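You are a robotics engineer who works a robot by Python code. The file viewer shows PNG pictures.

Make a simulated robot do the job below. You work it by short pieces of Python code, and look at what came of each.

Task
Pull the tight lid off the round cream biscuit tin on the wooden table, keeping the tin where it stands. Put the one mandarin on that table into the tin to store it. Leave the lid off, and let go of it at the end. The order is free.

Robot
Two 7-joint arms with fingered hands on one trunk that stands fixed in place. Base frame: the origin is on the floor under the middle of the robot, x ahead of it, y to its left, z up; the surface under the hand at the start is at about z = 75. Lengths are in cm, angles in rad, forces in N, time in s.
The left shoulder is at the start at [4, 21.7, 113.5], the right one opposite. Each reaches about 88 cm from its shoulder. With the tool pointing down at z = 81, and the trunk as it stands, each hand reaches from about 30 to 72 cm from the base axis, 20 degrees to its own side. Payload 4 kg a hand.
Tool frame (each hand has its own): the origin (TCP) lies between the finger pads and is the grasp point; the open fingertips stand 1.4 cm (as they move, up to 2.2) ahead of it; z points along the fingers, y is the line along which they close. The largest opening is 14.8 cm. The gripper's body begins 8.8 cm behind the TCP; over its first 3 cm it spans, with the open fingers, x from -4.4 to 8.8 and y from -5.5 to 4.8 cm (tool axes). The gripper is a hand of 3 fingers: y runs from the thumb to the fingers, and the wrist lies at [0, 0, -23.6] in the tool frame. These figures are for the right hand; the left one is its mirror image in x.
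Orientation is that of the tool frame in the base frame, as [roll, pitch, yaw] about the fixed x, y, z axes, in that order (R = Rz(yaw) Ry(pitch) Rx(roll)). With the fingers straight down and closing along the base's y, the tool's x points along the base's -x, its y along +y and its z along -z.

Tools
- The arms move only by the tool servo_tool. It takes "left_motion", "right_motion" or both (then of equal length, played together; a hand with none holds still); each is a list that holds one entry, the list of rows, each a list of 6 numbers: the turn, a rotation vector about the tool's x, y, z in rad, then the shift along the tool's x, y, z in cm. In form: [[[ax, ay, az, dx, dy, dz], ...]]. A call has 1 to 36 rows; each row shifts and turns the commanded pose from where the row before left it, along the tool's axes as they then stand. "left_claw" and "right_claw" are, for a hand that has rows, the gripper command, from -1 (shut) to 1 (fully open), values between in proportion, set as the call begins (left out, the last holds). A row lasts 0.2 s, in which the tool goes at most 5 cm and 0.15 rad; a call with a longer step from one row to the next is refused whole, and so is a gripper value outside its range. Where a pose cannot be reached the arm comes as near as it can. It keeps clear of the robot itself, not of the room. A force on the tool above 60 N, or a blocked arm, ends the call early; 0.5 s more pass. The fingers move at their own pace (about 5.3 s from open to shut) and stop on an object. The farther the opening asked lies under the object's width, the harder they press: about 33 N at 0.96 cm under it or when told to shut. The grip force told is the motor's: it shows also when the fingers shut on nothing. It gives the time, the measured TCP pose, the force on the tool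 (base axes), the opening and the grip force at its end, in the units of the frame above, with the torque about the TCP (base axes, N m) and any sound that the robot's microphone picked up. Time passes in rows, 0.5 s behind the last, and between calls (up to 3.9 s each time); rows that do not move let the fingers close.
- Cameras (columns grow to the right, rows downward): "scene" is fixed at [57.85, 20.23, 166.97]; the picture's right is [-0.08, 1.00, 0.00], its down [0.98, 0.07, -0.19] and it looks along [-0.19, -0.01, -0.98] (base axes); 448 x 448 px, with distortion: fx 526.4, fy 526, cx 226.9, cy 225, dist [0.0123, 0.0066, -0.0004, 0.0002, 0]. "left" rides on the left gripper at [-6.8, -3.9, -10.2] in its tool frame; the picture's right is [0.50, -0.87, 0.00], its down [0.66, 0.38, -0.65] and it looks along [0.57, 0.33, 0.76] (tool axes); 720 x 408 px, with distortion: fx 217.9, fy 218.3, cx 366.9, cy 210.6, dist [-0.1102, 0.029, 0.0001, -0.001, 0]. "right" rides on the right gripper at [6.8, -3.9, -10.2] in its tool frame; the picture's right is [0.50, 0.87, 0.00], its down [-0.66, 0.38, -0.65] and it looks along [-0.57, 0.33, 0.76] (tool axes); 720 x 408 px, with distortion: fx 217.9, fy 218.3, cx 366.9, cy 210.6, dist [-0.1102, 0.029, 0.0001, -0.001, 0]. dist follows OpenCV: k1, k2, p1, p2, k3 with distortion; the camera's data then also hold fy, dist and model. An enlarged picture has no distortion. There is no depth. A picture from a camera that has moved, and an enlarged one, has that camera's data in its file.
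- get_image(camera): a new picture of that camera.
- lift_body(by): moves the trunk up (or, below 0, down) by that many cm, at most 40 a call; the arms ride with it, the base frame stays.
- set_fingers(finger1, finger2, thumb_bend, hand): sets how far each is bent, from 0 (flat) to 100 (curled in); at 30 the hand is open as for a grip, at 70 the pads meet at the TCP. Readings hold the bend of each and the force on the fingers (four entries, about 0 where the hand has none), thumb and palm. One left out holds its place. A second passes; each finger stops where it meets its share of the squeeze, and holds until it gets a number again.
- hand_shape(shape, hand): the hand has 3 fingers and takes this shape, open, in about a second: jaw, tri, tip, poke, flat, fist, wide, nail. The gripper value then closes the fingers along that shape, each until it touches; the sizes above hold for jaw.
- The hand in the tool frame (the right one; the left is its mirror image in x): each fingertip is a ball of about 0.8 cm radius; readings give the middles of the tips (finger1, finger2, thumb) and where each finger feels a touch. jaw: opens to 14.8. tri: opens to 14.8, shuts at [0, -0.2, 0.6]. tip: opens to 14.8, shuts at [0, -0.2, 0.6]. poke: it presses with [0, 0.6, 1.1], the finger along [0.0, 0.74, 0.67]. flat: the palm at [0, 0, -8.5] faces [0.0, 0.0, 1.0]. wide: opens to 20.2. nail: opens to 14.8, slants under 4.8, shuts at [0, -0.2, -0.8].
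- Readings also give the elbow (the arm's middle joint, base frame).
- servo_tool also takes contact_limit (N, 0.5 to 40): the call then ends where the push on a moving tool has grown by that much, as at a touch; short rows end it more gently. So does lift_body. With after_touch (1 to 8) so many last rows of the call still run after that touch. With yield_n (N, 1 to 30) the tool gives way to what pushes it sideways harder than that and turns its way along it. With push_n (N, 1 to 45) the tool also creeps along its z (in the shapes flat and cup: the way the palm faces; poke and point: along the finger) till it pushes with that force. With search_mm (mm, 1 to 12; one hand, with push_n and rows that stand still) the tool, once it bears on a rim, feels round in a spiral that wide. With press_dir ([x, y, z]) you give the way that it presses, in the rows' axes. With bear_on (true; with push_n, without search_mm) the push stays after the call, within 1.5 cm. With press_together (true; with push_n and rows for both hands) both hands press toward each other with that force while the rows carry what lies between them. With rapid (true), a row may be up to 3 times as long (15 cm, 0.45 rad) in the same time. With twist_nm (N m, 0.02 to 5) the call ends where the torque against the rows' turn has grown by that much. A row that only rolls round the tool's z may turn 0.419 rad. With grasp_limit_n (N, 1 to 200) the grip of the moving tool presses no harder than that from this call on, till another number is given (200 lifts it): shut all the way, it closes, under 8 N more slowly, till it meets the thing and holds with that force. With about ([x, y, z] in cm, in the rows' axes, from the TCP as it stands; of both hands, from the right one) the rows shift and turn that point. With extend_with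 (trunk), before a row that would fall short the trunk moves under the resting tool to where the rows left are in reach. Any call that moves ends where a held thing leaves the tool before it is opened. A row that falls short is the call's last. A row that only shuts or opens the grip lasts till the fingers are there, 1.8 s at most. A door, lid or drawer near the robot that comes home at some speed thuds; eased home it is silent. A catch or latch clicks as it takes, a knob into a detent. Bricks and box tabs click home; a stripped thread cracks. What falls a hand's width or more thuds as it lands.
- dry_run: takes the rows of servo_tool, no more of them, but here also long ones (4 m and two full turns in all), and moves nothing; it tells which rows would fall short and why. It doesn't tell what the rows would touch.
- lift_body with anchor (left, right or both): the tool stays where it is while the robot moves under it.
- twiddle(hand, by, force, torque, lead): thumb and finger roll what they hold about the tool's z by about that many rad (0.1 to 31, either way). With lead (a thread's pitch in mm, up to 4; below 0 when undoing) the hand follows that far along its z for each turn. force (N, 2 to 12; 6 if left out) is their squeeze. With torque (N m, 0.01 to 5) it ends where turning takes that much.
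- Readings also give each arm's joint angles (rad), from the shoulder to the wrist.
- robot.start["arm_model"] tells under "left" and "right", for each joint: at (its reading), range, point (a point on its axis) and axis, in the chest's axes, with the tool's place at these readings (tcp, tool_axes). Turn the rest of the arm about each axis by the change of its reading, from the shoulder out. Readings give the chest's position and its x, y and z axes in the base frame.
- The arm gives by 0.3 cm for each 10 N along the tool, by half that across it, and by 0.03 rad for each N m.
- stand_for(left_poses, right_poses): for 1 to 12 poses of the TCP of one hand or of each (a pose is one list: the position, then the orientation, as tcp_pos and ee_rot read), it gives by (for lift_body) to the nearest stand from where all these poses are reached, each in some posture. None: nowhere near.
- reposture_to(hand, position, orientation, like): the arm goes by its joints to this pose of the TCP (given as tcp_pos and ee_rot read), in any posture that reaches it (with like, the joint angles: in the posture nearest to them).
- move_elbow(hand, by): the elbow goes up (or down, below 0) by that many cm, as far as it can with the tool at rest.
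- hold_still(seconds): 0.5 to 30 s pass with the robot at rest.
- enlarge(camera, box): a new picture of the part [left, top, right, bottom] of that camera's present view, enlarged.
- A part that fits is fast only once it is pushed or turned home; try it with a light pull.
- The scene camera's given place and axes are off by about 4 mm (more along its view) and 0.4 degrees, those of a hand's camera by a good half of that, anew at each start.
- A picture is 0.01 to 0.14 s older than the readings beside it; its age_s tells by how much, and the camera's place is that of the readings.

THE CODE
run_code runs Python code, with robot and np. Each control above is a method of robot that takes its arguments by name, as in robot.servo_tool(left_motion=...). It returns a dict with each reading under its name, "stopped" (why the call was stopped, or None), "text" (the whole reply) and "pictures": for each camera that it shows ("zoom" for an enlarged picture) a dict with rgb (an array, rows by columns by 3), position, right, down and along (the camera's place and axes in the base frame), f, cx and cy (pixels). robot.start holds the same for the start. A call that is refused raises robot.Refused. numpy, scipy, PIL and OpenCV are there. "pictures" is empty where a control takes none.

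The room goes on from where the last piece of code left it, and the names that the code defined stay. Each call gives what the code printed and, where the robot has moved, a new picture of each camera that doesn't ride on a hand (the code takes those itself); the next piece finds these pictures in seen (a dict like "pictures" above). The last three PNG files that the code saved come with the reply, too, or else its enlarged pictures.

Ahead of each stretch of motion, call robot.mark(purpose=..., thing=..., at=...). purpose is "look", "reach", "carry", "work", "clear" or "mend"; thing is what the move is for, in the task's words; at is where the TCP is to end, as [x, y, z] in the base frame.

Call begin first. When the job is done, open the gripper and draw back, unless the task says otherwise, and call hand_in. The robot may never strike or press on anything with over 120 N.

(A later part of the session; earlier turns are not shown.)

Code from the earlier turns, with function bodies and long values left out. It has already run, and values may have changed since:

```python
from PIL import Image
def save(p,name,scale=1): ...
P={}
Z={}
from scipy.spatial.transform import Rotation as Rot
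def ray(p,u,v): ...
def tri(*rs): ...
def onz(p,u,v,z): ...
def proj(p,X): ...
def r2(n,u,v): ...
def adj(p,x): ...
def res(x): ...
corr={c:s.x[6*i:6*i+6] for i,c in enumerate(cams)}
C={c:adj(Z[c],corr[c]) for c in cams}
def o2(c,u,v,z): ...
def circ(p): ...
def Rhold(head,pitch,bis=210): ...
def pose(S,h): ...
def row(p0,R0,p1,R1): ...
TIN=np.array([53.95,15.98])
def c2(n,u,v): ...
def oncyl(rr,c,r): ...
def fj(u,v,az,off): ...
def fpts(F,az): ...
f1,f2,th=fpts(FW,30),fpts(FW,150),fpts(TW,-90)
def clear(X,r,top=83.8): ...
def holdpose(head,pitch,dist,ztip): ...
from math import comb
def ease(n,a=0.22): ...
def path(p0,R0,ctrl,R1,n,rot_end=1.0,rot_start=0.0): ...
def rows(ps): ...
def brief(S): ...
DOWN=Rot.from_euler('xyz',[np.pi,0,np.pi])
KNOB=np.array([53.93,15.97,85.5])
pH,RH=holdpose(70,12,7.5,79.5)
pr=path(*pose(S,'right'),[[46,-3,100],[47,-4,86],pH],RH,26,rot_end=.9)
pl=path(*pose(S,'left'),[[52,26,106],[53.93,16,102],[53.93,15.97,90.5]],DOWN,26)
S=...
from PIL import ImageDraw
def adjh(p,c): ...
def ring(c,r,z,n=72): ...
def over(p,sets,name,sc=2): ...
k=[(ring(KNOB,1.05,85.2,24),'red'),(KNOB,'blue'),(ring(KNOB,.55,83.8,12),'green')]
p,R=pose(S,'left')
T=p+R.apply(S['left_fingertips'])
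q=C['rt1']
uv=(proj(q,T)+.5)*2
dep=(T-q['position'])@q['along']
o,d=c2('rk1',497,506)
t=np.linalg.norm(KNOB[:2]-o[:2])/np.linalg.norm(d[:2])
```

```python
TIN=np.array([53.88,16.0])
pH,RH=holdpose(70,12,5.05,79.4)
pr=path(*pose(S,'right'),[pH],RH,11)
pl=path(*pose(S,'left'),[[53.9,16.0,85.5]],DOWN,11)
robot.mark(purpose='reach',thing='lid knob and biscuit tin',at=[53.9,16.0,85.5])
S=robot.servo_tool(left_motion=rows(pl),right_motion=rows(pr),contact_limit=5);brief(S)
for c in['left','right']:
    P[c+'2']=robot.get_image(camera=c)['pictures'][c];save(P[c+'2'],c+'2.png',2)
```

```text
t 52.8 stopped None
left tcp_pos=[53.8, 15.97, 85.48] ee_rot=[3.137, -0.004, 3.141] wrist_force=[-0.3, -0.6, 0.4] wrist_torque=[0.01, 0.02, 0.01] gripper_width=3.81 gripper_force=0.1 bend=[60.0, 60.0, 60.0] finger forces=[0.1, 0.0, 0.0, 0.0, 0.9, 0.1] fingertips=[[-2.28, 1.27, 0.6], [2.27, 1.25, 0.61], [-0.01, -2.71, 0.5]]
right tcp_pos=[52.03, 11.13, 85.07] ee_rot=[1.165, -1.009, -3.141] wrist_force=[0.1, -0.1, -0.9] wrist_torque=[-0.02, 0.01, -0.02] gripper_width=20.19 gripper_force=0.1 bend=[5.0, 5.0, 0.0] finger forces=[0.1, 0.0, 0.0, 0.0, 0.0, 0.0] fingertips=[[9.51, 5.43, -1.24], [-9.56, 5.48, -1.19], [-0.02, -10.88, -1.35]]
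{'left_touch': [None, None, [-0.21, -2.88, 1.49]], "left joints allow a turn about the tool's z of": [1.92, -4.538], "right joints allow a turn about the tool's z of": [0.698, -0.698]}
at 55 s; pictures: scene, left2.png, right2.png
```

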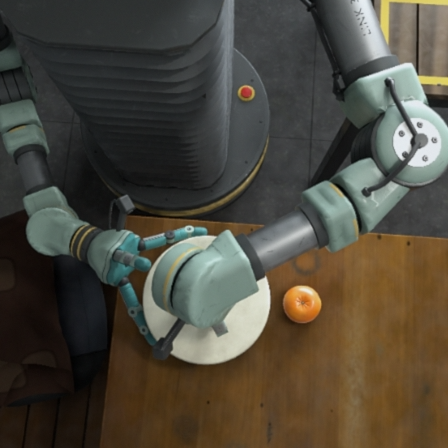

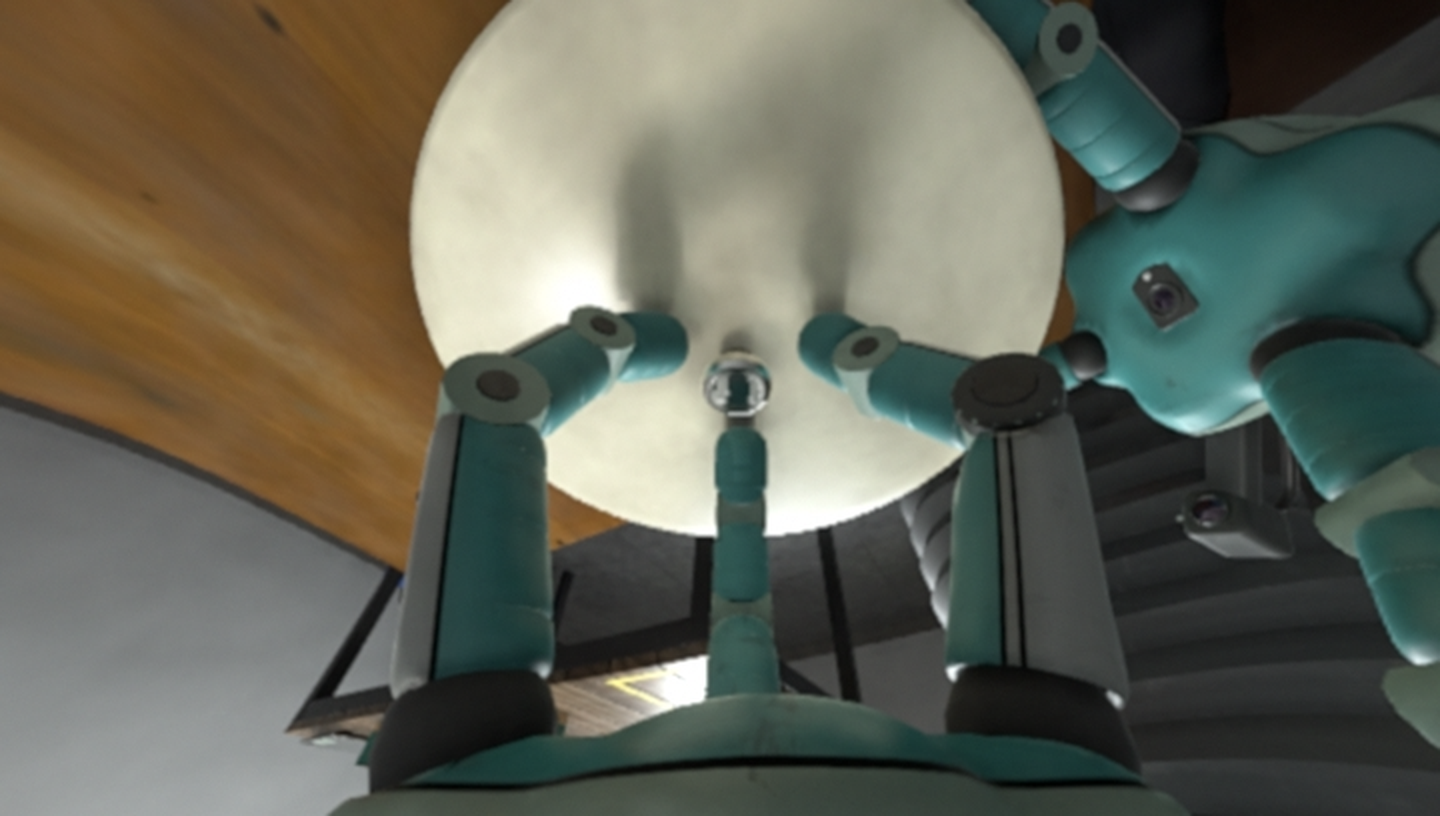

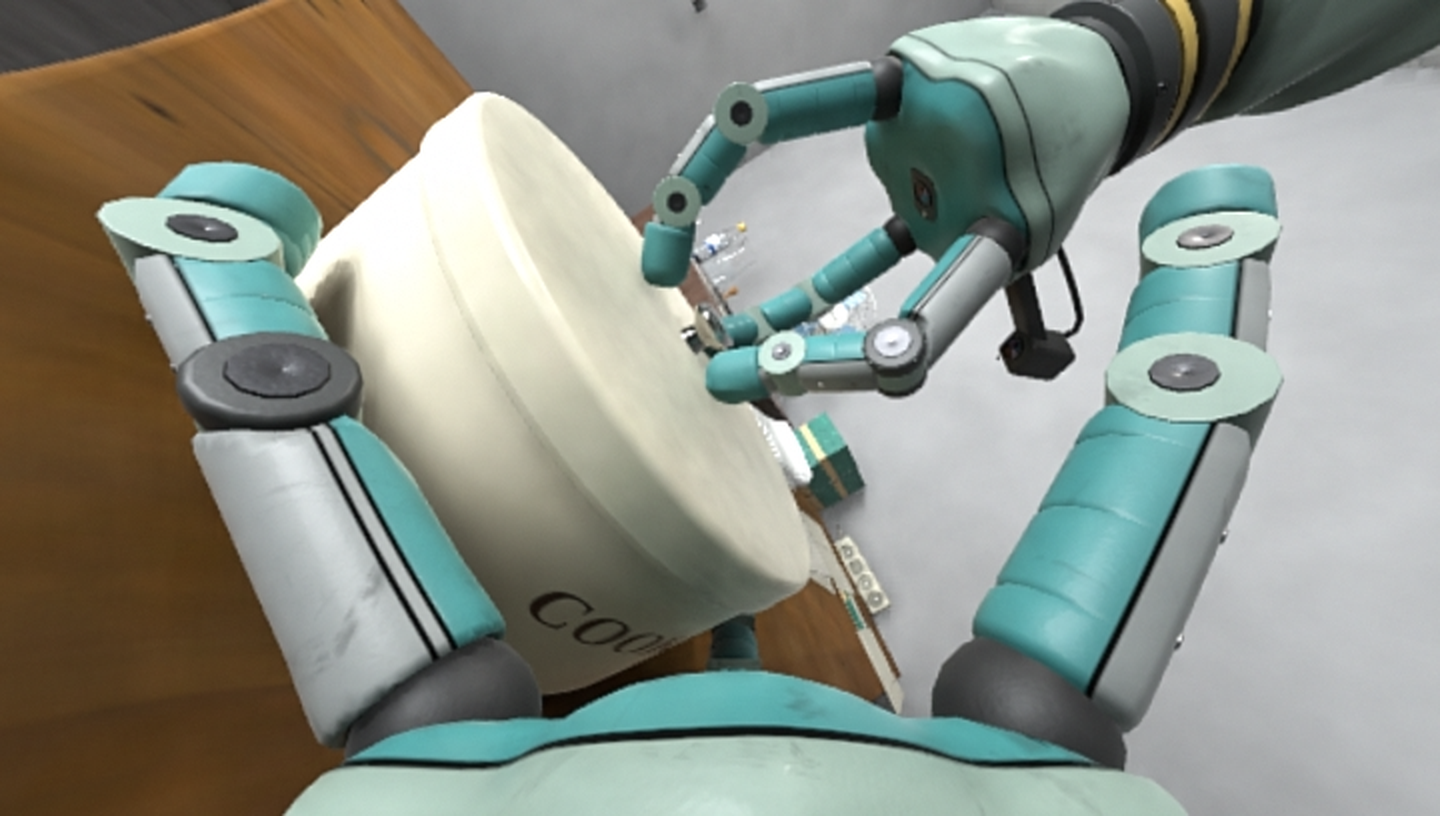

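```python
ZR=[0.0]*6
robot.mark(purpose='reach',thing='lid knob',at=S['left_tcp_pos'])
S=robot.servo_tool(left_motion=[[ZR]],left_claw=-1);brief(S)
robot.mark(purpose='reach',thing='biscuit tin',at=S['right_tcp_pos'])
S=robot.set_fingers(finger2=20,thumb_bend=20,hand='right');brief(S)
def pics(n):
    for c in['left','right']:
        P[c+n]=robot.get_image(camera=c)['pictures'][c];save(P[c+n],c+n+'.png',2)
pics('3')
```

```text
t 56.9 stopped None
left tcp_pos=[53.8, 15.96, 85.46] ee_rot=[3.139, 0.0, -3.142] wrist_force=[-0.8, -0.8, -0.1] wrist_torque=[-0.09, -0.12, 0.0] gripper_width=1.75 gripper_force=33.2 bend=[66.0, 68.0, 66.0] finger forces=[40.1, 31.7, 0.1, 0.0, 38.6, 0.1] fingertips=[[-1.41, 0.88, 0.51], [1.07, 0.77, 0.44], [-0.03, -1.38, 0.5]]
right tcp_pos=[52.02, 11.17, 85.04] ee_rot=[1.163, -1.009, -3.139] wrist_force=[0.1, 0.3, 0.4] wrist_torque=[0.02, 0.01, 0.01] gripper_width=20.19 gripper_force=0.1 bend=[5.0, 5.0, 0.0] finger forces=[0.0, 0.0, 0.1, 0.1, 0.0, 0.0] fingertips=[[9.51, 5.43, -1.24], [-9.56, 5.48, -1.19], [-0.02, -10.88, -1.35]]
{'left_mean force': [0.07, -0.27, 0.94], 'left_touch': [[-1.03, 0.73, 0.51], [0.75, 0.52, 0.41], [0.0, -1.13, 0.63]], 'right_mean force': [0.01, 0.12, 0.26], "left joints allow a turn about the tool's z of": [1.92, -4.538], 'heard': 'pop'}
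t 58.6 stopped None
left tcp_pos=[53.89, 16.12, 85.46] ee_rot=[3.139, 0.004, -3.141] wrist_force=[2.5, 2.7, 1.1] wrist_torque=[-0.07, -0.05, 0.0] gripper_width=1.76 gripper_force=33.0 bend=[66.0, 68.0, 66.0] finger forces=[42.1, 33.5, 0.1, 0.1, 36.9, 0.0] fingertips=[[-1.41, 0.88, 0.51], [1.07, 0.77, 0.44], [0.02, -1.28, 0.41]]
right tcp_pos=[52.0, 11.03, 84.68] ee_rot=[1.18, -1.015, 3.128] wrist_force=[-2.4, -2.5, -0.6] wrist_torque=[-0.17, 0.13, 0.08] gripper_width=16.55 gripper_force=13.3 bend=[5.0, 11.0, 19.0] finger forces=[0.1, 12.9, 0.0, 0.1, 13.2, 0.0] fingertips=[[9.51, 5.43, -1.24], [-8.78, 5.35, -0.68], [-0.04, -9.76, -0.22]]
{'left_mean force': [0.63, 1.41, 1.48], 'left_touch': [[-1.22, 0.71, 0.58], [0.81, 0.42, 0.49], [0.03, -1.16, 0.6]], 'right_mean force': [-0.83, -1.83, -0.33], 'right_touch': [None, [-8.49, 4.97, -0.61], [-0.27, -9.44, -0.09]]}
at 60 s; pictures: scene, left3.png, right3.png
```

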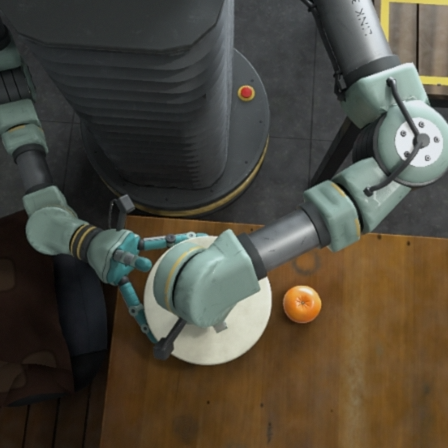

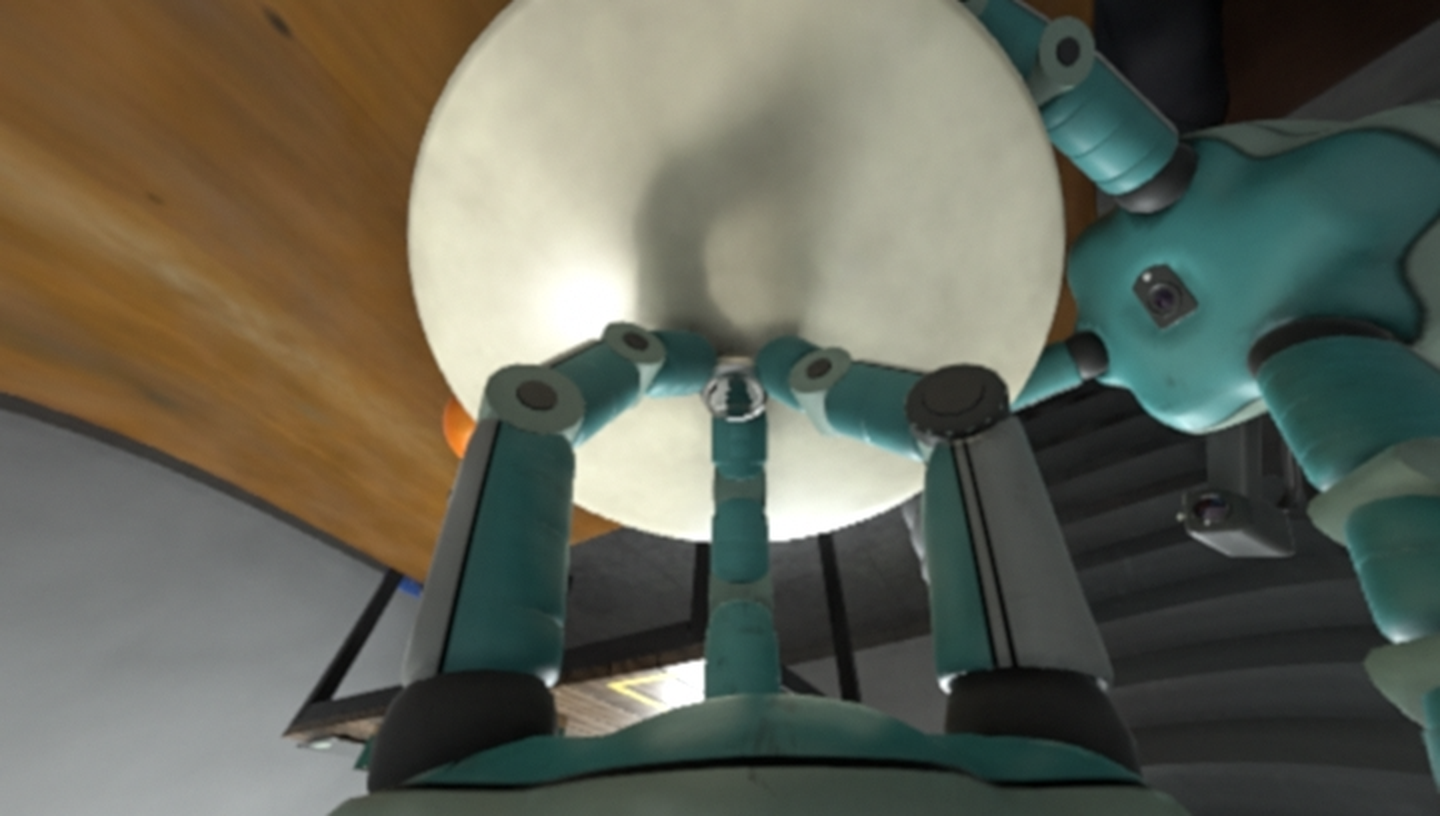

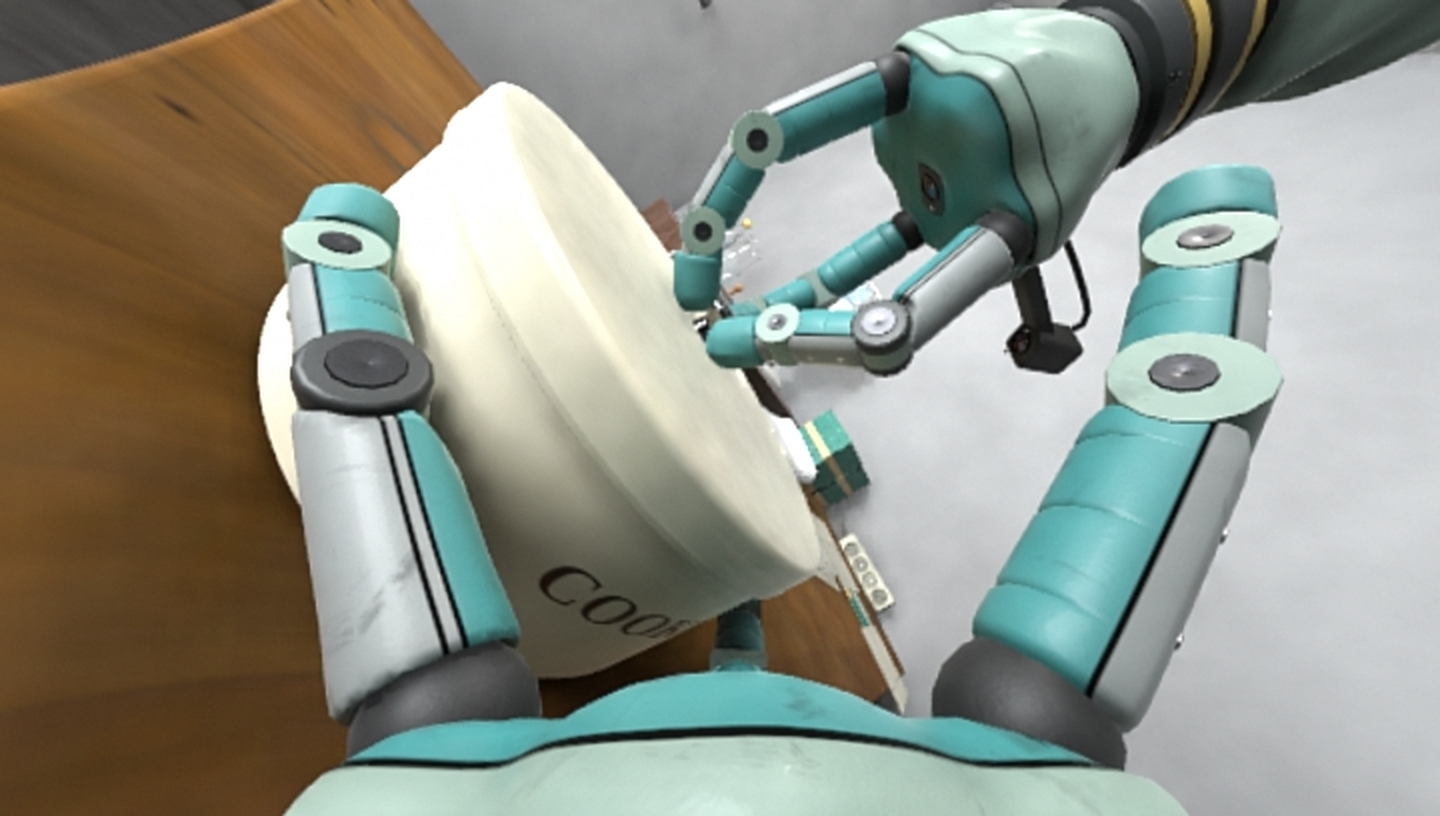

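```python
robot.mark(purpose='work',thing='lid',at=[53.9,16.1,86.9])
S=robot.servo_tool(left_motion=[[[0,0,0,0,0,-0.175]]*8],contact_limit=30);brief(S)
pics('4')
```

```text
t 63.0 stopped None
left tcp_pos=[53.94, 16.14, 86.8] ee_rot=[3.136, 0.002, 3.142] wrist_force=[2.7, 1.5, -2.5] wrist_torque=[0.0, -0.01, 0.02] gripper_width=1.76 gripper_force=33.2 bend=[66.0, 68.0, 66.0] finger forces=[43.5, 32.2, 0.0, 0.0, 38.7, 0.0] fingertips=[[-1.41, 0.88, 0.51], [1.17, 0.73, 0.48], [-0.04, -1.31, 0.5]]
right tcp_pos=[51.88, 11.08, 84.9] ee_rot=[1.178, -1.012, 3.131] wrist_force=[-2.4, -1.9, -0.6] wrist_torque=[-0.15, 0.02, 0.1] gripper_width=16.5 gripper_force=12.9 bend=[5.0, 11.0, 20.0] finger forces=[0.0, 13.3, 0.1, 0.0, 13.6, 0.0] fingertips=[[9.51, 5.43, -1.24], [-8.67, 5.49, -0.64], [-0.04, -9.76, -0.22]]
{'left_touch': [[-1.14, 0.83, 0.64], [0.83, 0.52, 0.4], [0.02, -1.19, 0.49]], 'right_touch': [None, [-8.42, 5.16, -0.56], [-0.36, -9.32, 0.13]], "left joints allow a turn about the tool's z of": [1.92, -4.538]}
at 65 s; pictures: scene, left4.png, right4.png
```

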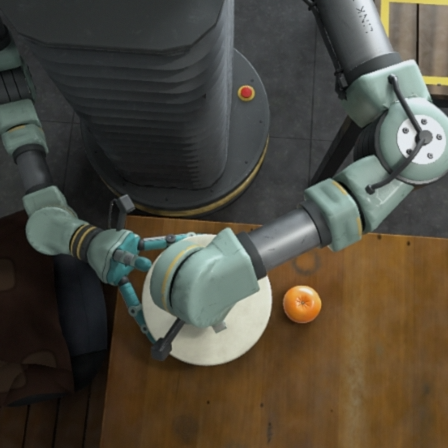

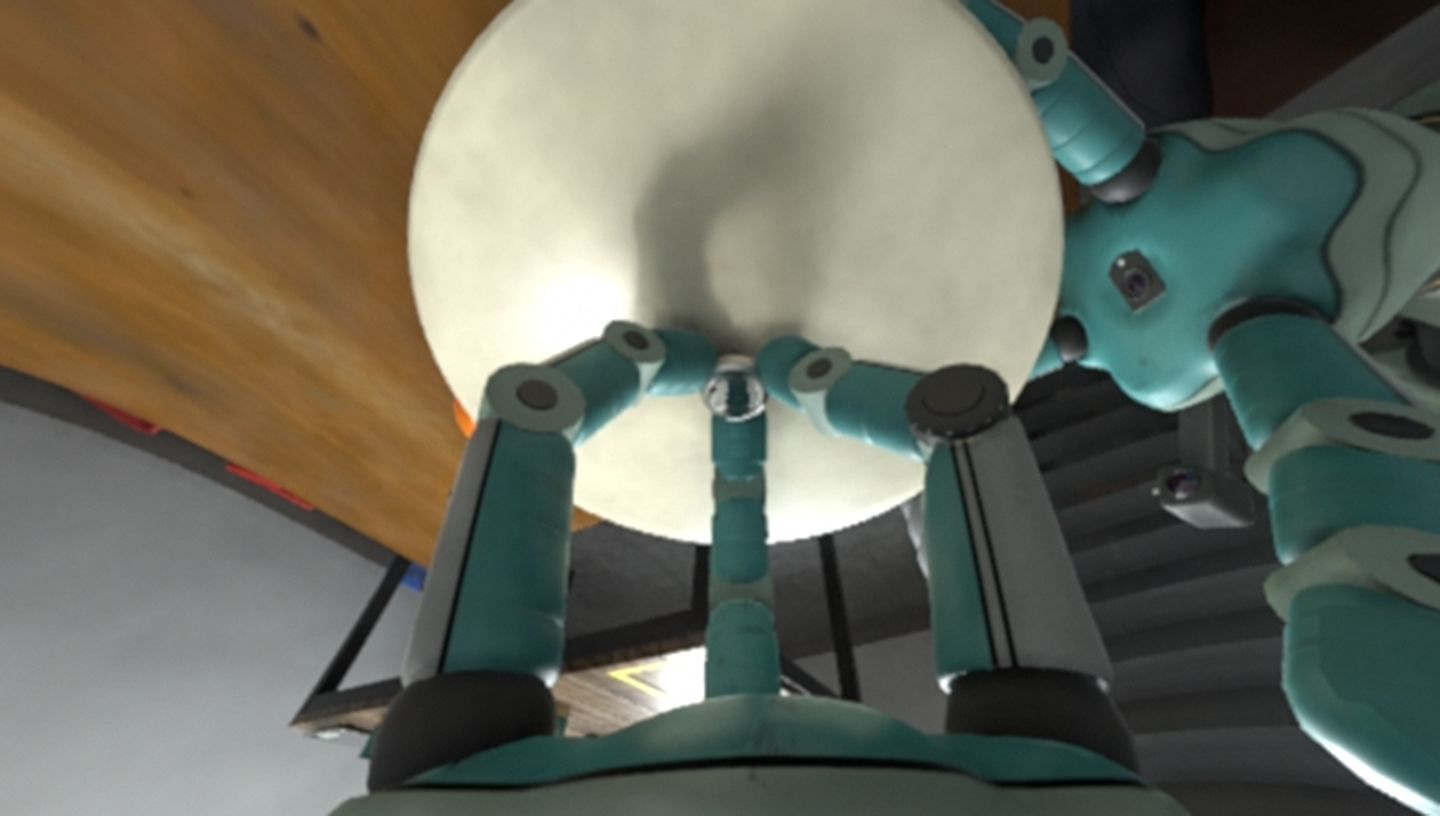

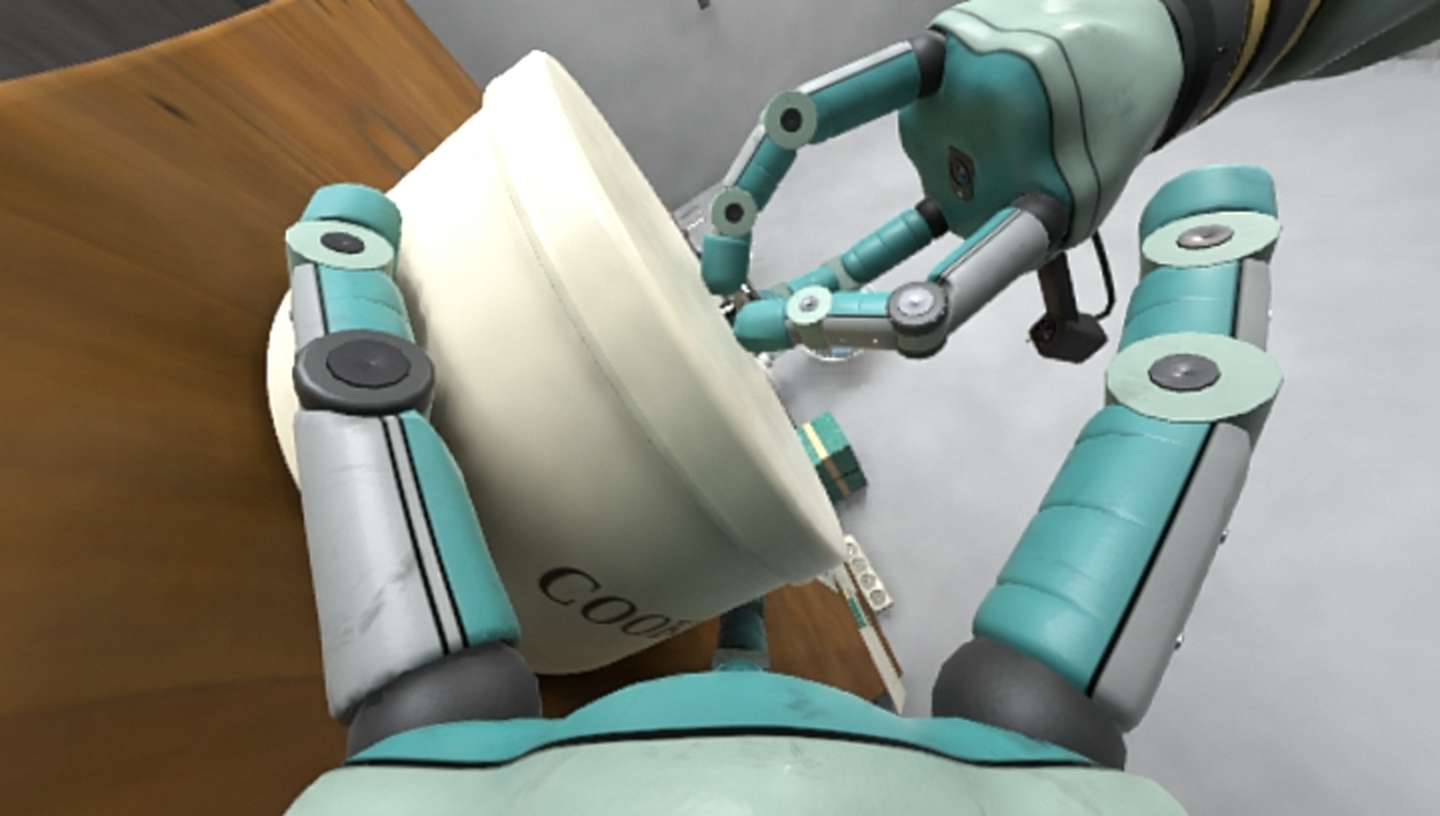

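```python
p,R=pose(S,'left')
LID=np.array([60.5,47.3])
up=[(p+[0,0,dz],R) for dz in [0,.25,.6,1.05,1.55]]
pl=up[:-1]+path(*up[-1],[[54.3,17,92],[56,30,92],[*LID,92],[*LID,88],[*LID,79.6]],DOWN,24)
print([q.round(1).tolist() for q,_ in pl])
d=robot.dry_run(left_motion=rows(pl));print(d['text'])
if 'fall short' not in d['text']:
    robot.mark(purpose='carry',thing='lid',at=[*LID,78.3])
    S=robot.servo_tool(left_motion=rows(pl));brief(S);pics('5')
```

```text
[[53.9, 16.1, 86.8], [53.9, 16.1, 87.0], [53.9, 16.1, 87.4], [53.9, 16.1, 87.8], [53.9, 16.1, 88.4], [54.0, 16.2, 88.5], [54.0, 16.5, 89.0], [54.2, 17.3, 89.6], [54.4, 18.6, 90.2], [54.7, 20.3, 90.6], [55.1, 22.4, 91.0], [55.5, 24.4, 91.2], [55.9, 26.5, 91.3], [56.3, 28.6, 91.3], [56.8, 30.7, 91.3], [57.2, 32.8, 91.2], [57.6, 34.8, 91.0], [58.1, 36.9, 90.8], [58.5, 38.9, 90.4], [59.0, 40.9, 89.9], [59.4, 42.9, 89.1], [59.9, 44.7, 88.1], [60.2, 46.1, 86.5], [60.4, 46.9, 84.6], [60.5, 47.2, 82.8], [60.5, 47.3, 81.4], [60.5, 47.3, 80.4], [60.5, 47.3, 79.8], [60.5, 47.3, 79.6]]
every row is in reach
left fingertips at the last pose, as now bent (base frame): [[61.8, 48.0, 79.2], [59.3, 47.8, 79.3], [60.4, 45.8, 79.2]]
t 76.9 stopped None
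left tcp_pos=[60.56, 47.09, 79.78] ee_rot=[3.138, 0.0, 3.142] wrist_force=[0.5, -0.1, -0.9] wrist_torque=[0.01, -0.01, 0.03] gripper_width=1.76 gripper_force=33.2 bend=[66.0, 68.0, 66.0] finger forces=[42.4, 30.4, 0.0, 0.0, 43.6, 0.0] fingertips=[[-1.41, 0.88, 0.51], [1.17, 0.73, 0.48], [-0.04, -1.31, 0.5]]
right tcp_pos=[51.99, 11.1, 84.95] ee_rot=[1.172, -1.01, 3.138] wrist_force=[-0.3, 0.3, -0.2] wrist_torque=[-0.04, 0.1, 0.07] gripper_width=16.26 gripper_force=10.3 bend=[5.0, 14.0, 18.0] finger forces=[0.0, 10.5, 0.1, 0.0, 10.4, 0.0] fingertips=[[9.51, 5.43, -1.24], [-8.47, 5.26, -0.43], [0.07, -9.51, 0.03]]
{'left_touch': [[-1.09, 0.82, 0.6], [0.82, 0.48, 0.39], [0.1, -1.03, 0.63]], 'right_touch': [None, [-8.23, 4.8, -0.29], [-0.26, -9.17, 0.18]], "left joints allow a turn about the tool's z of": [0.873, -5.236]}
at 79 s; pictures: scene, left5.png, right5.png
```

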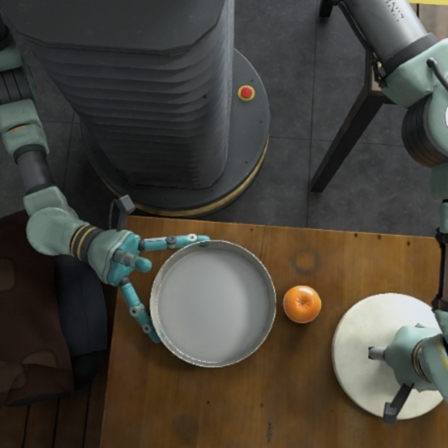

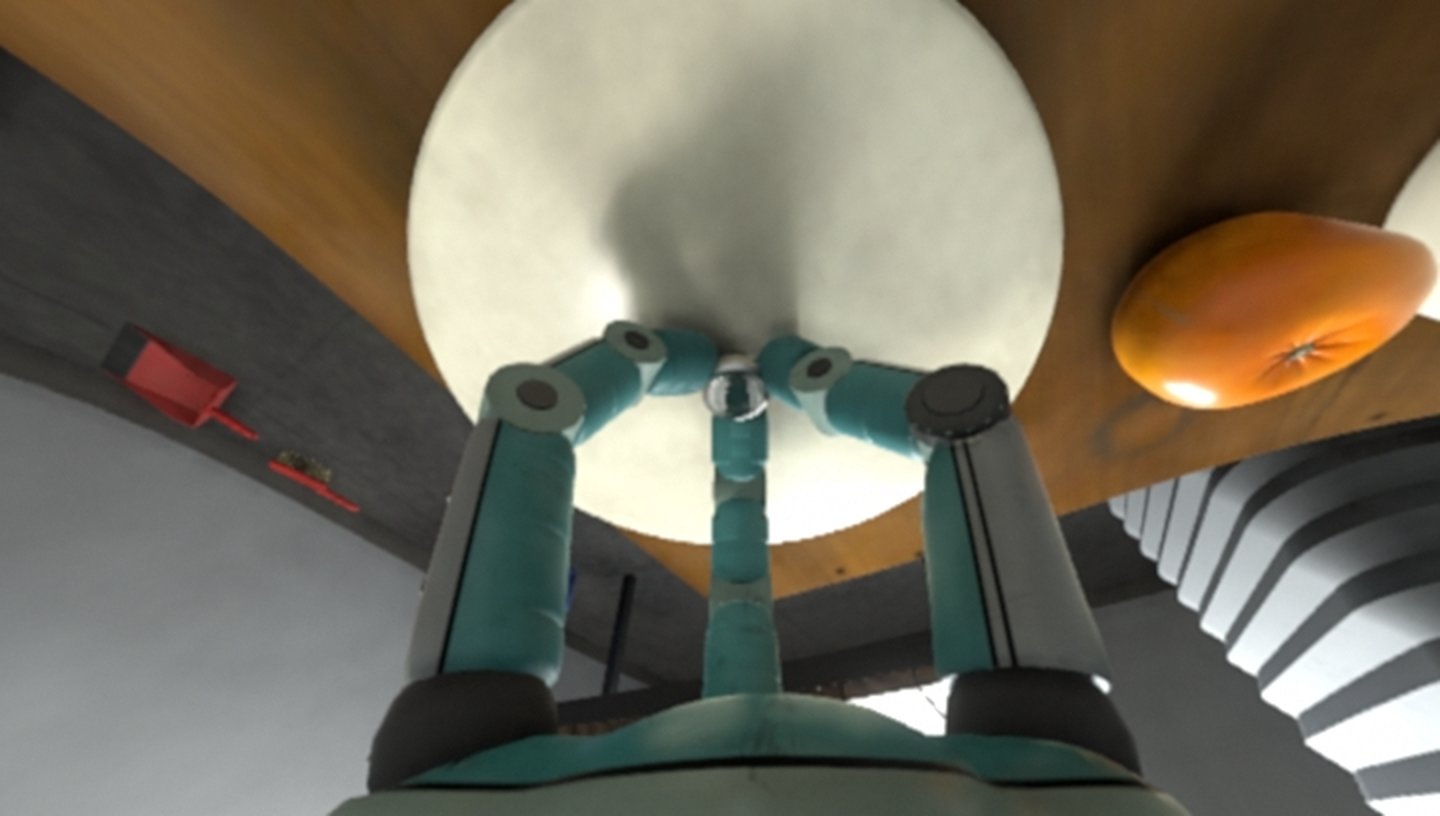

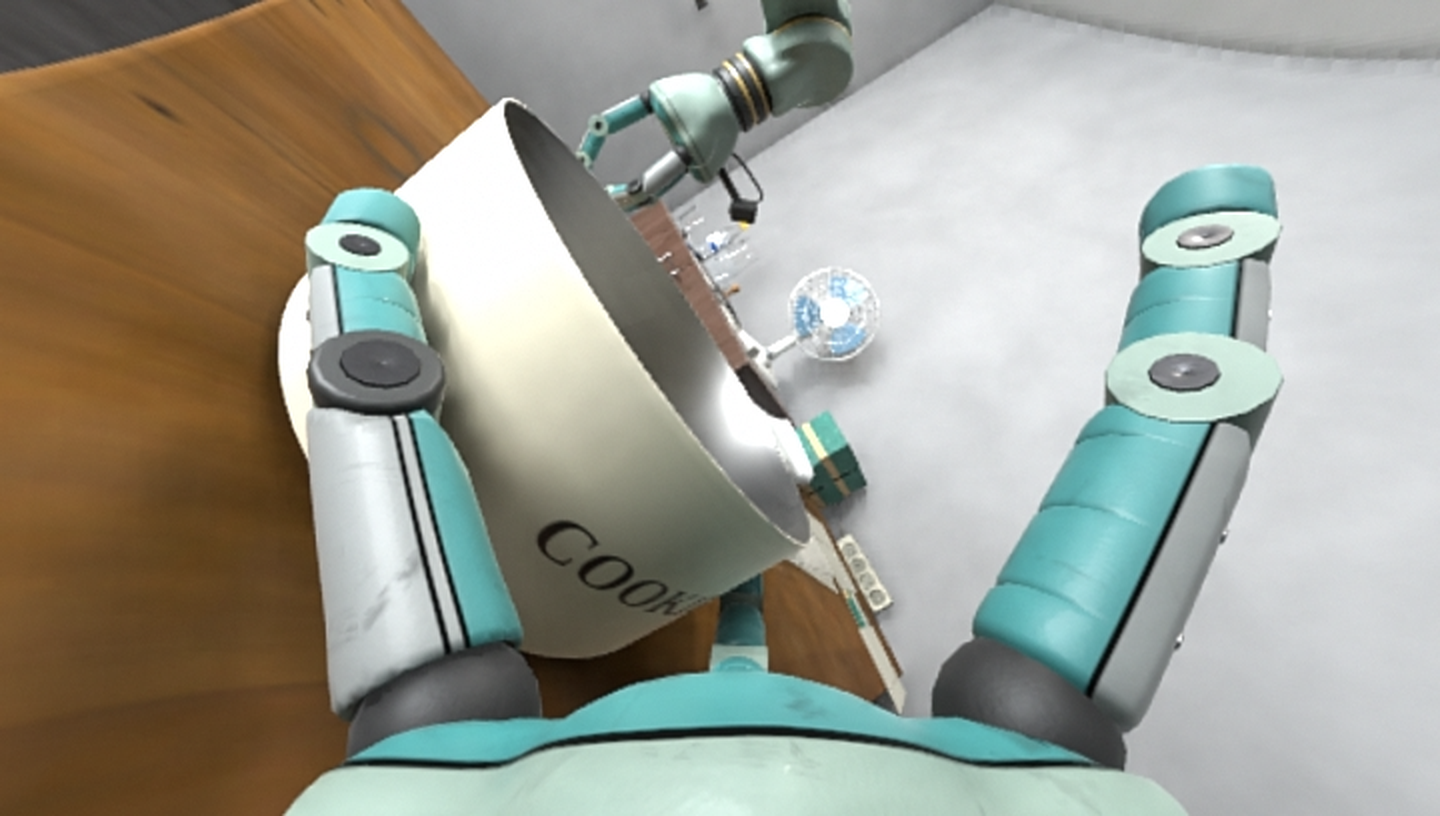

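```python
robot.mark(purpose='carry',thing='lid',at=[60.55,47.1,78.2])
S=robot.servo_tool(left_motion=[[[0,0,0,0,0,d] for d in [.3,.3,.25,.2,.15,.12,.12,.12,.12,.12,.12]]],contact_limit=3);brief(S)
C['s2']=adj(robot.enlarge(camera='scene',box=[130,215,330,415])['pictures']['zoom'],corr['s']);save(C['s2'],'a.png',2)
```

```text
t 81.9 stopped stopped in row 11 (left hand): the force on the tool changed by as much as was asked; the commanded pose now lies on the row's line, as far along as the tool got
left tcp_pos=[60.4, 46.95, 78.16] ee_rot=[-3.139, 0.001, 3.141] wrist_force=[-0.1, -0.1, 0.7] wrist_torque=[-0.19, -0.17, 0.02] gripper_width=1.77 gripper_force=33.2 bend=[66.0, 68.0, 66.0] finger forces=[42.9, 30.5, 0.0, 0.1, 45.2, 0.0] fingertips=[[-1.41, 0.88, 0.51], [1.17, 0.73, 0.48], [0.06, -1.3, 0.4]]
right tcp_pos=[51.98, 11.1, 84.95] ee_rot=[1.17, -1.012, 3.136] wrist_force=[-0.1, -0.3, 0.2] wrist_torque=[-0.02, 0.03, 0.04] gripper_width=16.26 gripper_force=10.2 bend=[5.0, 14.0, 18.0] finger forces=[0.0, 10.5, 0.0, 0.0, 10.3, 0.1] fingertips=[[9.51, 5.43, -1.24], [-8.47, 5.26, -0.43], [0.07, -9.51, 0.03]]
{'left_touch': [[-1.1, 0.64, 0.6], [0.82, 0.54, 0.28], [0.04, -1.18, 0.65]], 'right_touch': [None, [-8.18, 4.81, -0.34], [-0.29, -9.09, 0.17]], "left joints allow a turn about the tool's z of": [0.873, -5.236], 'stopped in row 11 (left hand)': "the force on the tool changed by as much as was asked; the commanded pose now lies on the row's line, as far along as the tool got"}
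at 83 s; pictures: scene, a.png
```

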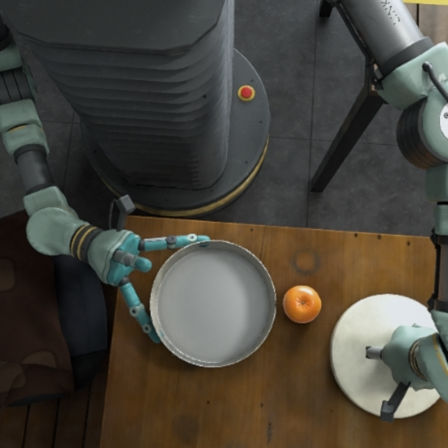

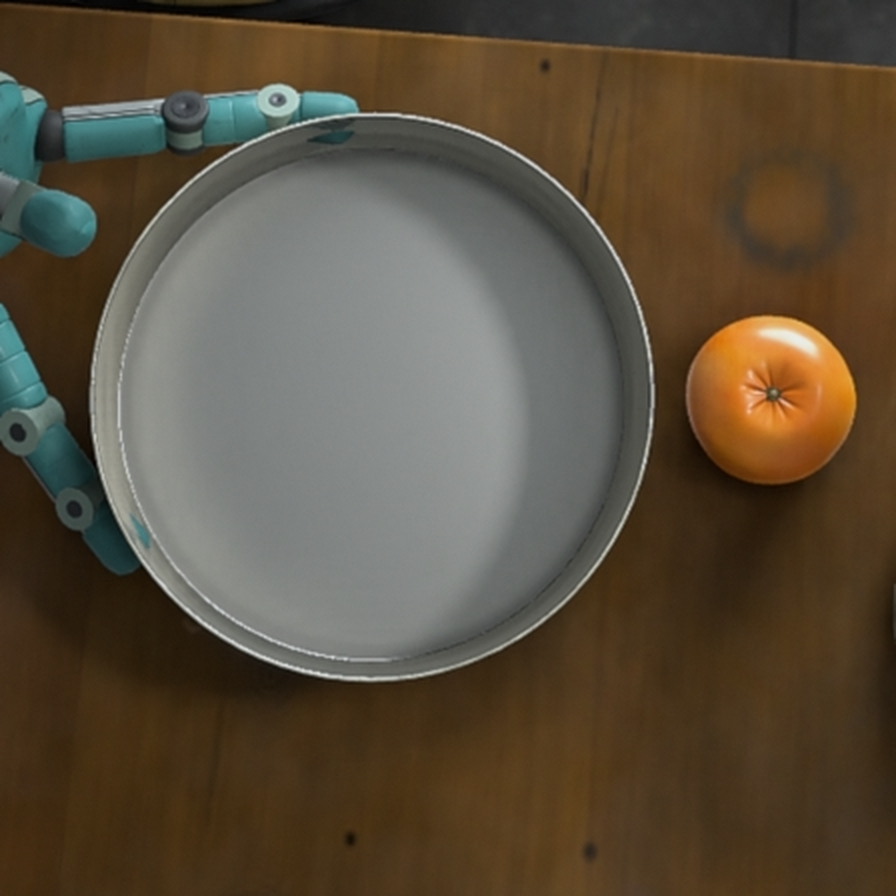

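```python
TIN2,rr,_=circ([o2('s2',*uv,83.7) for uv in [(90,397),(655,397),(372,112),(372,682)]]);print(TIN2,rr)
MAND=np.array([53.38,31.72])
RM=Rot.from_euler('z',64,degrees=True)*DOWN
p,R=pose(S,'left');q,Q=pose(S,'right')
pre=[(p+[0,0,dz],R) for dz in [0,0,0,.05,.15]]
pl=pre[:-1]+path(*pre[-1],[p+[0,0,8],[57,40,88.5],[*MAND,89],[*MAND,84.5]],RM,17,rot_start=.1,rot_end=.95)
pr=[(q,Q)]*4+path(q,Q,[q+[-1.8,-5,0],[49.5,0.5,88]],Q,17)
print(np.linalg.norm(np.array(rows(pl)[0])[:,:3],axis=1).max())
d=robot.dry_run(left_motion=rows(pl),right_motion=rows(pr));print(d['text'])
if 'fall short' not in d['text']:
    robot.mark(purpose='reach',thing='mandarin',at=[*MAND,77.8])
    S=robot.servo_tool(left_motion=rows(pl),right_motion=rows(pr),left_claw=0.2,right_claw=1);brief(S);pics('6')
    q=adjh(P['left6'],'l');over(q,[(ring(MAND,3.14,77.6,36),'blue'),(np.array([53.31,31.59,79.48]),'green')],'left6.png')
```

```text
[54.41 17.07] 9.86
0.09902283804980569
every row is in reach
left fingertips at the last pose, as now bent (base frame): [[53.2, 33.5, 84.0], [52.3, 31.1, 84.1], [54.6, 31.2, 84.0]]
right fingertips at the last pose, as now bent (base frame): [[48.4, -2.7, 98.5], [58.1, -2.0, 83.3], [42.2, 4.3, 83.4]]
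t 94.6 stopped None
left tcp_pos=[53.32, 31.91, 84.43] ee_rot=[3.141, 0.001, -2.026] wrist_force=[0.4, 0.3, 0.2] wrist_torque=[0.0, 0.04, -0.03] gripper_width=8.92 gripper_force=0.1 bend=[46.0, 46.0, 46.0] finger forces=[0.0, 0.1, 0.0, 0.0, 0.0, 0.0] fingertips=[[-4.43, 2.65, 0.56], [4.48, 2.65, 0.64], [-0.03, -5.39, 0.6]]
right tcp_pos=[49.63, 0.48, 88.04] ee_rot=[1.17, -1.009, 3.136] wrist_force=[-0.7, -0.1, -0.2] wrist_torque=[0.02, -0.03, 0.03] gripper_width=20.14 gripper_force=0.0 bend=[5.0, 6.0, 0.0] finger forces=[0.1, 0.0, 0.0, 0.1, 0.0, 0.0] fingertips=[[9.51, 5.43, -1.24], [-9.36, 5.39, -1.06], [0.06, -10.9, -1.48]]
{"left joints allow a turn about the tool's z of": [2.793, -3.665], "right joints allow a turn about the tool's z of": [0.524, -5.411]}
at 96 s; pictures: scene, right6.png, left6.png
```

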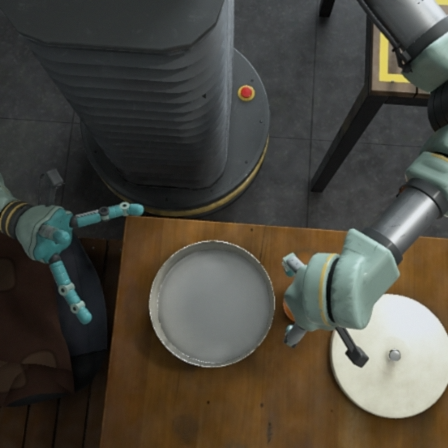

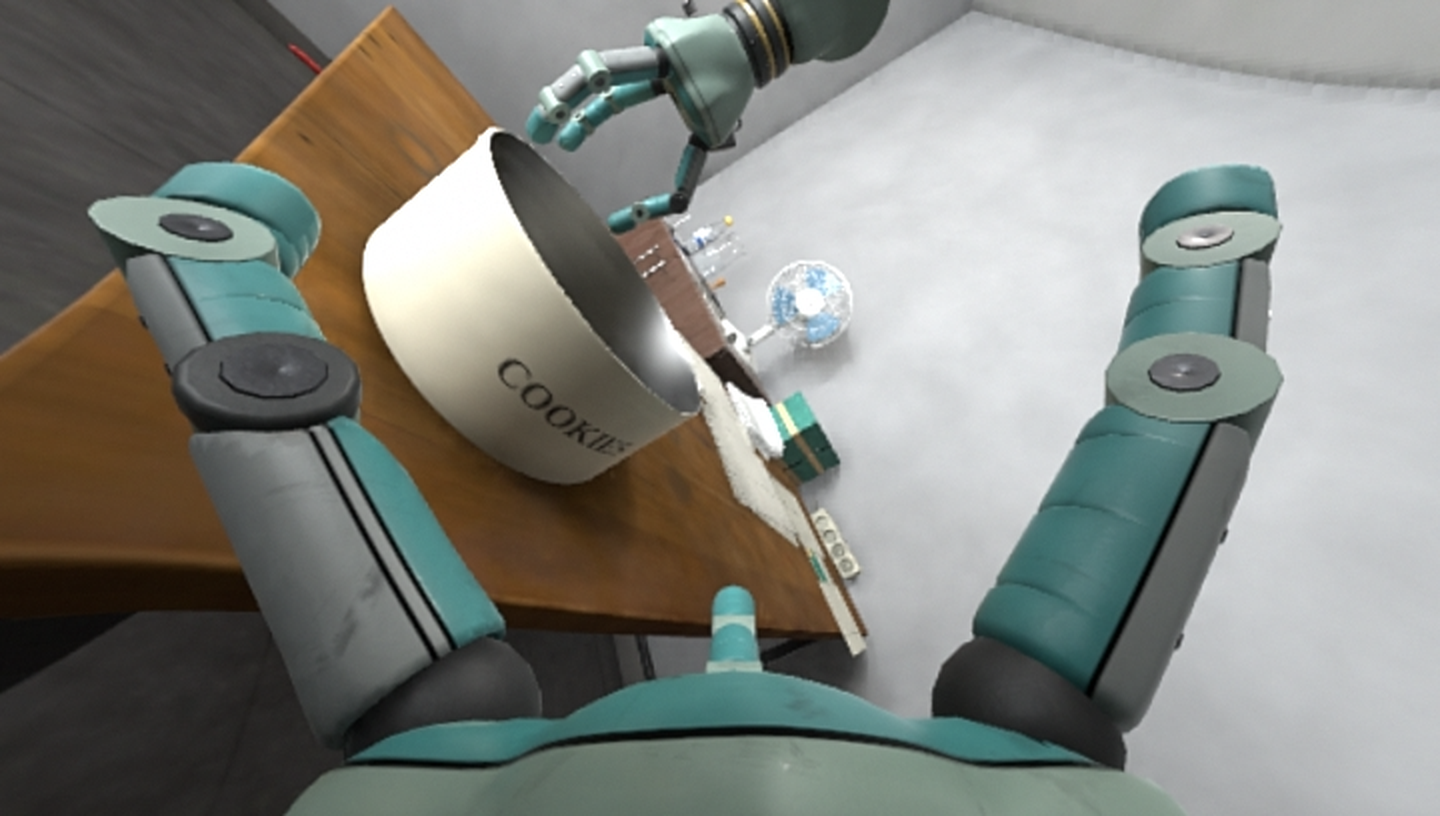

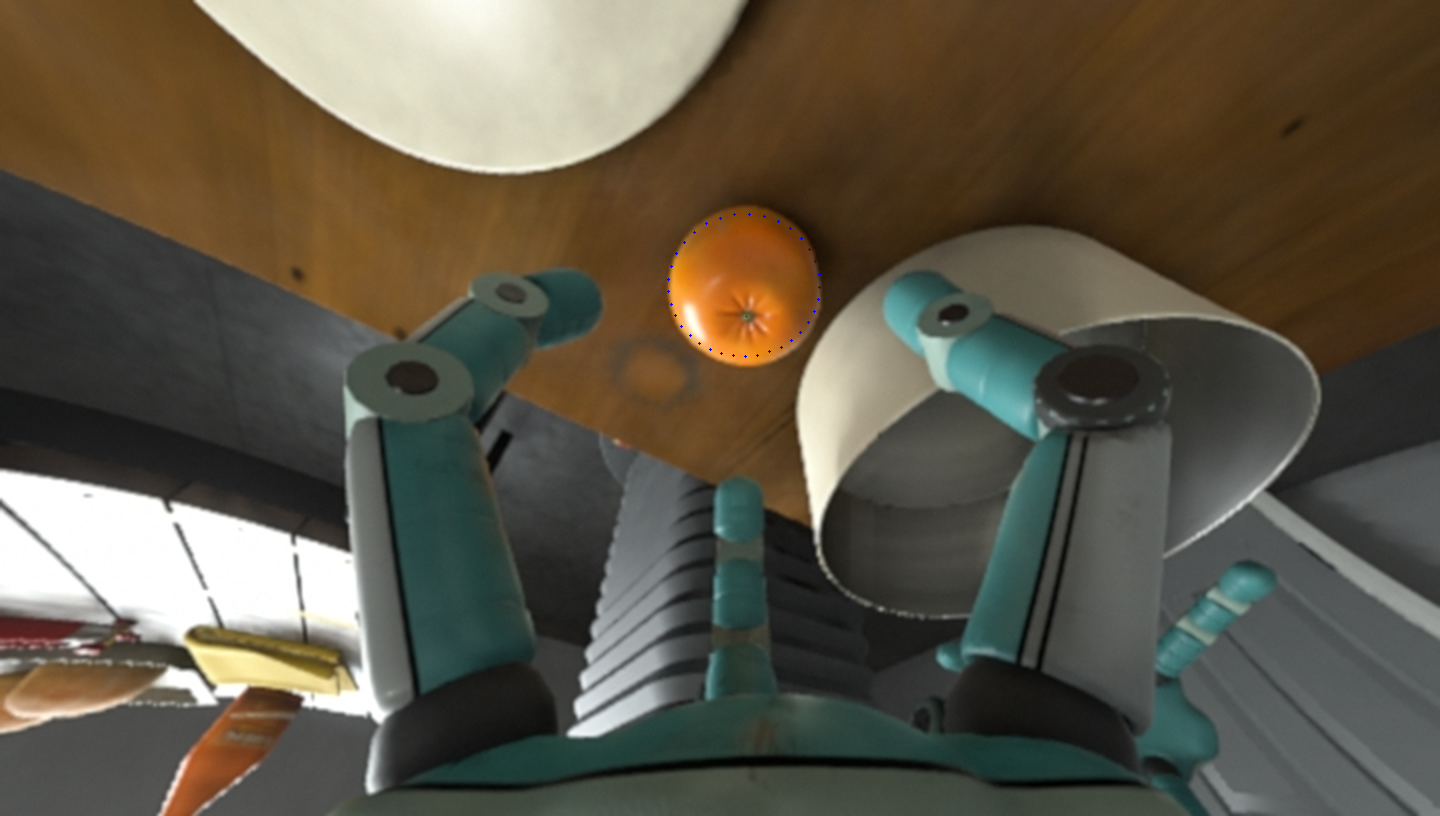

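```python
pl=path(*pose(S,'left'),[[53.42,31.75,77.8]],RM,8)
robot.mark(purpose='reach',thing='mandarin',at=[53.42,31.75,77.8])
S=robot.servo_tool(left_motion=rows(pl));brief(S)
if S['stopped'] is None and max(S['left_finger forces'])<2:
    S=robot.servo_tool(left_motion=[[ZR]],left_claw=-1,grasp_limit_n=8);brief(S)
pics('7')
```

```text
t 99.1 stopped None
left tcp_pos=[53.58, 31.63, 77.87] ee_rot=[3.141, 0.001, -2.026] wrist_force=[0.3, -0.6, 0.2] wrist_torque=[-0.02, 0.02, 0.0] gripper_width=8.92 gripper_force=0.0 bend=[46.0, 46.0, 46.0] finger forces=[0.1, 0.1, 0.1, 0.1, 0.1, 0.0] fingertips=[[-4.43, 2.65, 0.56], [4.48, 2.65, 0.64], [-0.03, -5.39, 0.6]]
right tcp_pos=[49.63, 0.49, 88.05] ee_rot=[1.17, -1.009, 3.136] wrist_force=[0.2, 0.7, -0.1] wrist_torque=[0.0, 0.01, 0.01] gripper_width=20.14 gripper_force=0.2 bend=[5.0, 6.0, 0.0] finger forces=[0.0, 0.0, 0.0, 0.0, 0.0, 0.0] fingertips=[[9.51, 5.43, -1.24], [-9.36, 5.39, -1.06], [0.06, -10.9, -1.48]]
{"left joints allow a turn about the tool's z of": [2.793, -3.665]}
t 101.5 stopped None
left tcp_pos=[53.56, 31.72, 77.85] ee_rot=[3.141, 0.001, -2.026] wrist_force=[0.2, -0.5, 0.0] wrist_torque=[-0.01, 0.03, -0.01] gripper_width=5.56 gripper_force=8.0 bend=[55.0, 56.0, 55.0] finger forces=[6.6, 6.4, 0.0, 0.0, 6.6, 0.0] fingertips=[[-3.05, 1.83, 0.55], [2.98, 1.7, 0.47], [0.03, -3.55, 0.58]]
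right tcp_pos=[49.64, 0.49, 88.04] ee_rot=[1.17, -1.009, 3.136] wrist_force=[0.9, -0.6, 0.4] wrist_torque=[0.03, 0.02, 0.01] gripper_width=20.14 gripper_force=0.1 bend=[5.0, 6.0, 0.0] finger forces=[0.0, 0.0, 0.0, 0.0, 0.0, 0.1] fingertips=[[9.51, 5.43, -1.24], [-9.36, 5.39, -1.06], [0.06, -10.9, -1.48]]
{'left_mean force': [-0.2, 0.26, 0.17], 'left_touch': [[-2.61, 1.56, 0.63], [2.48, 1.47, 0.53], [0.0, -2.79, 0.65]], 'right_mean force': [0.16, -0.05, -0.02], "left joints allow a turn about the tool's z of": [2.793, -3.665]}
at 103 s; pictures: scene, left7.png, right7.png
```

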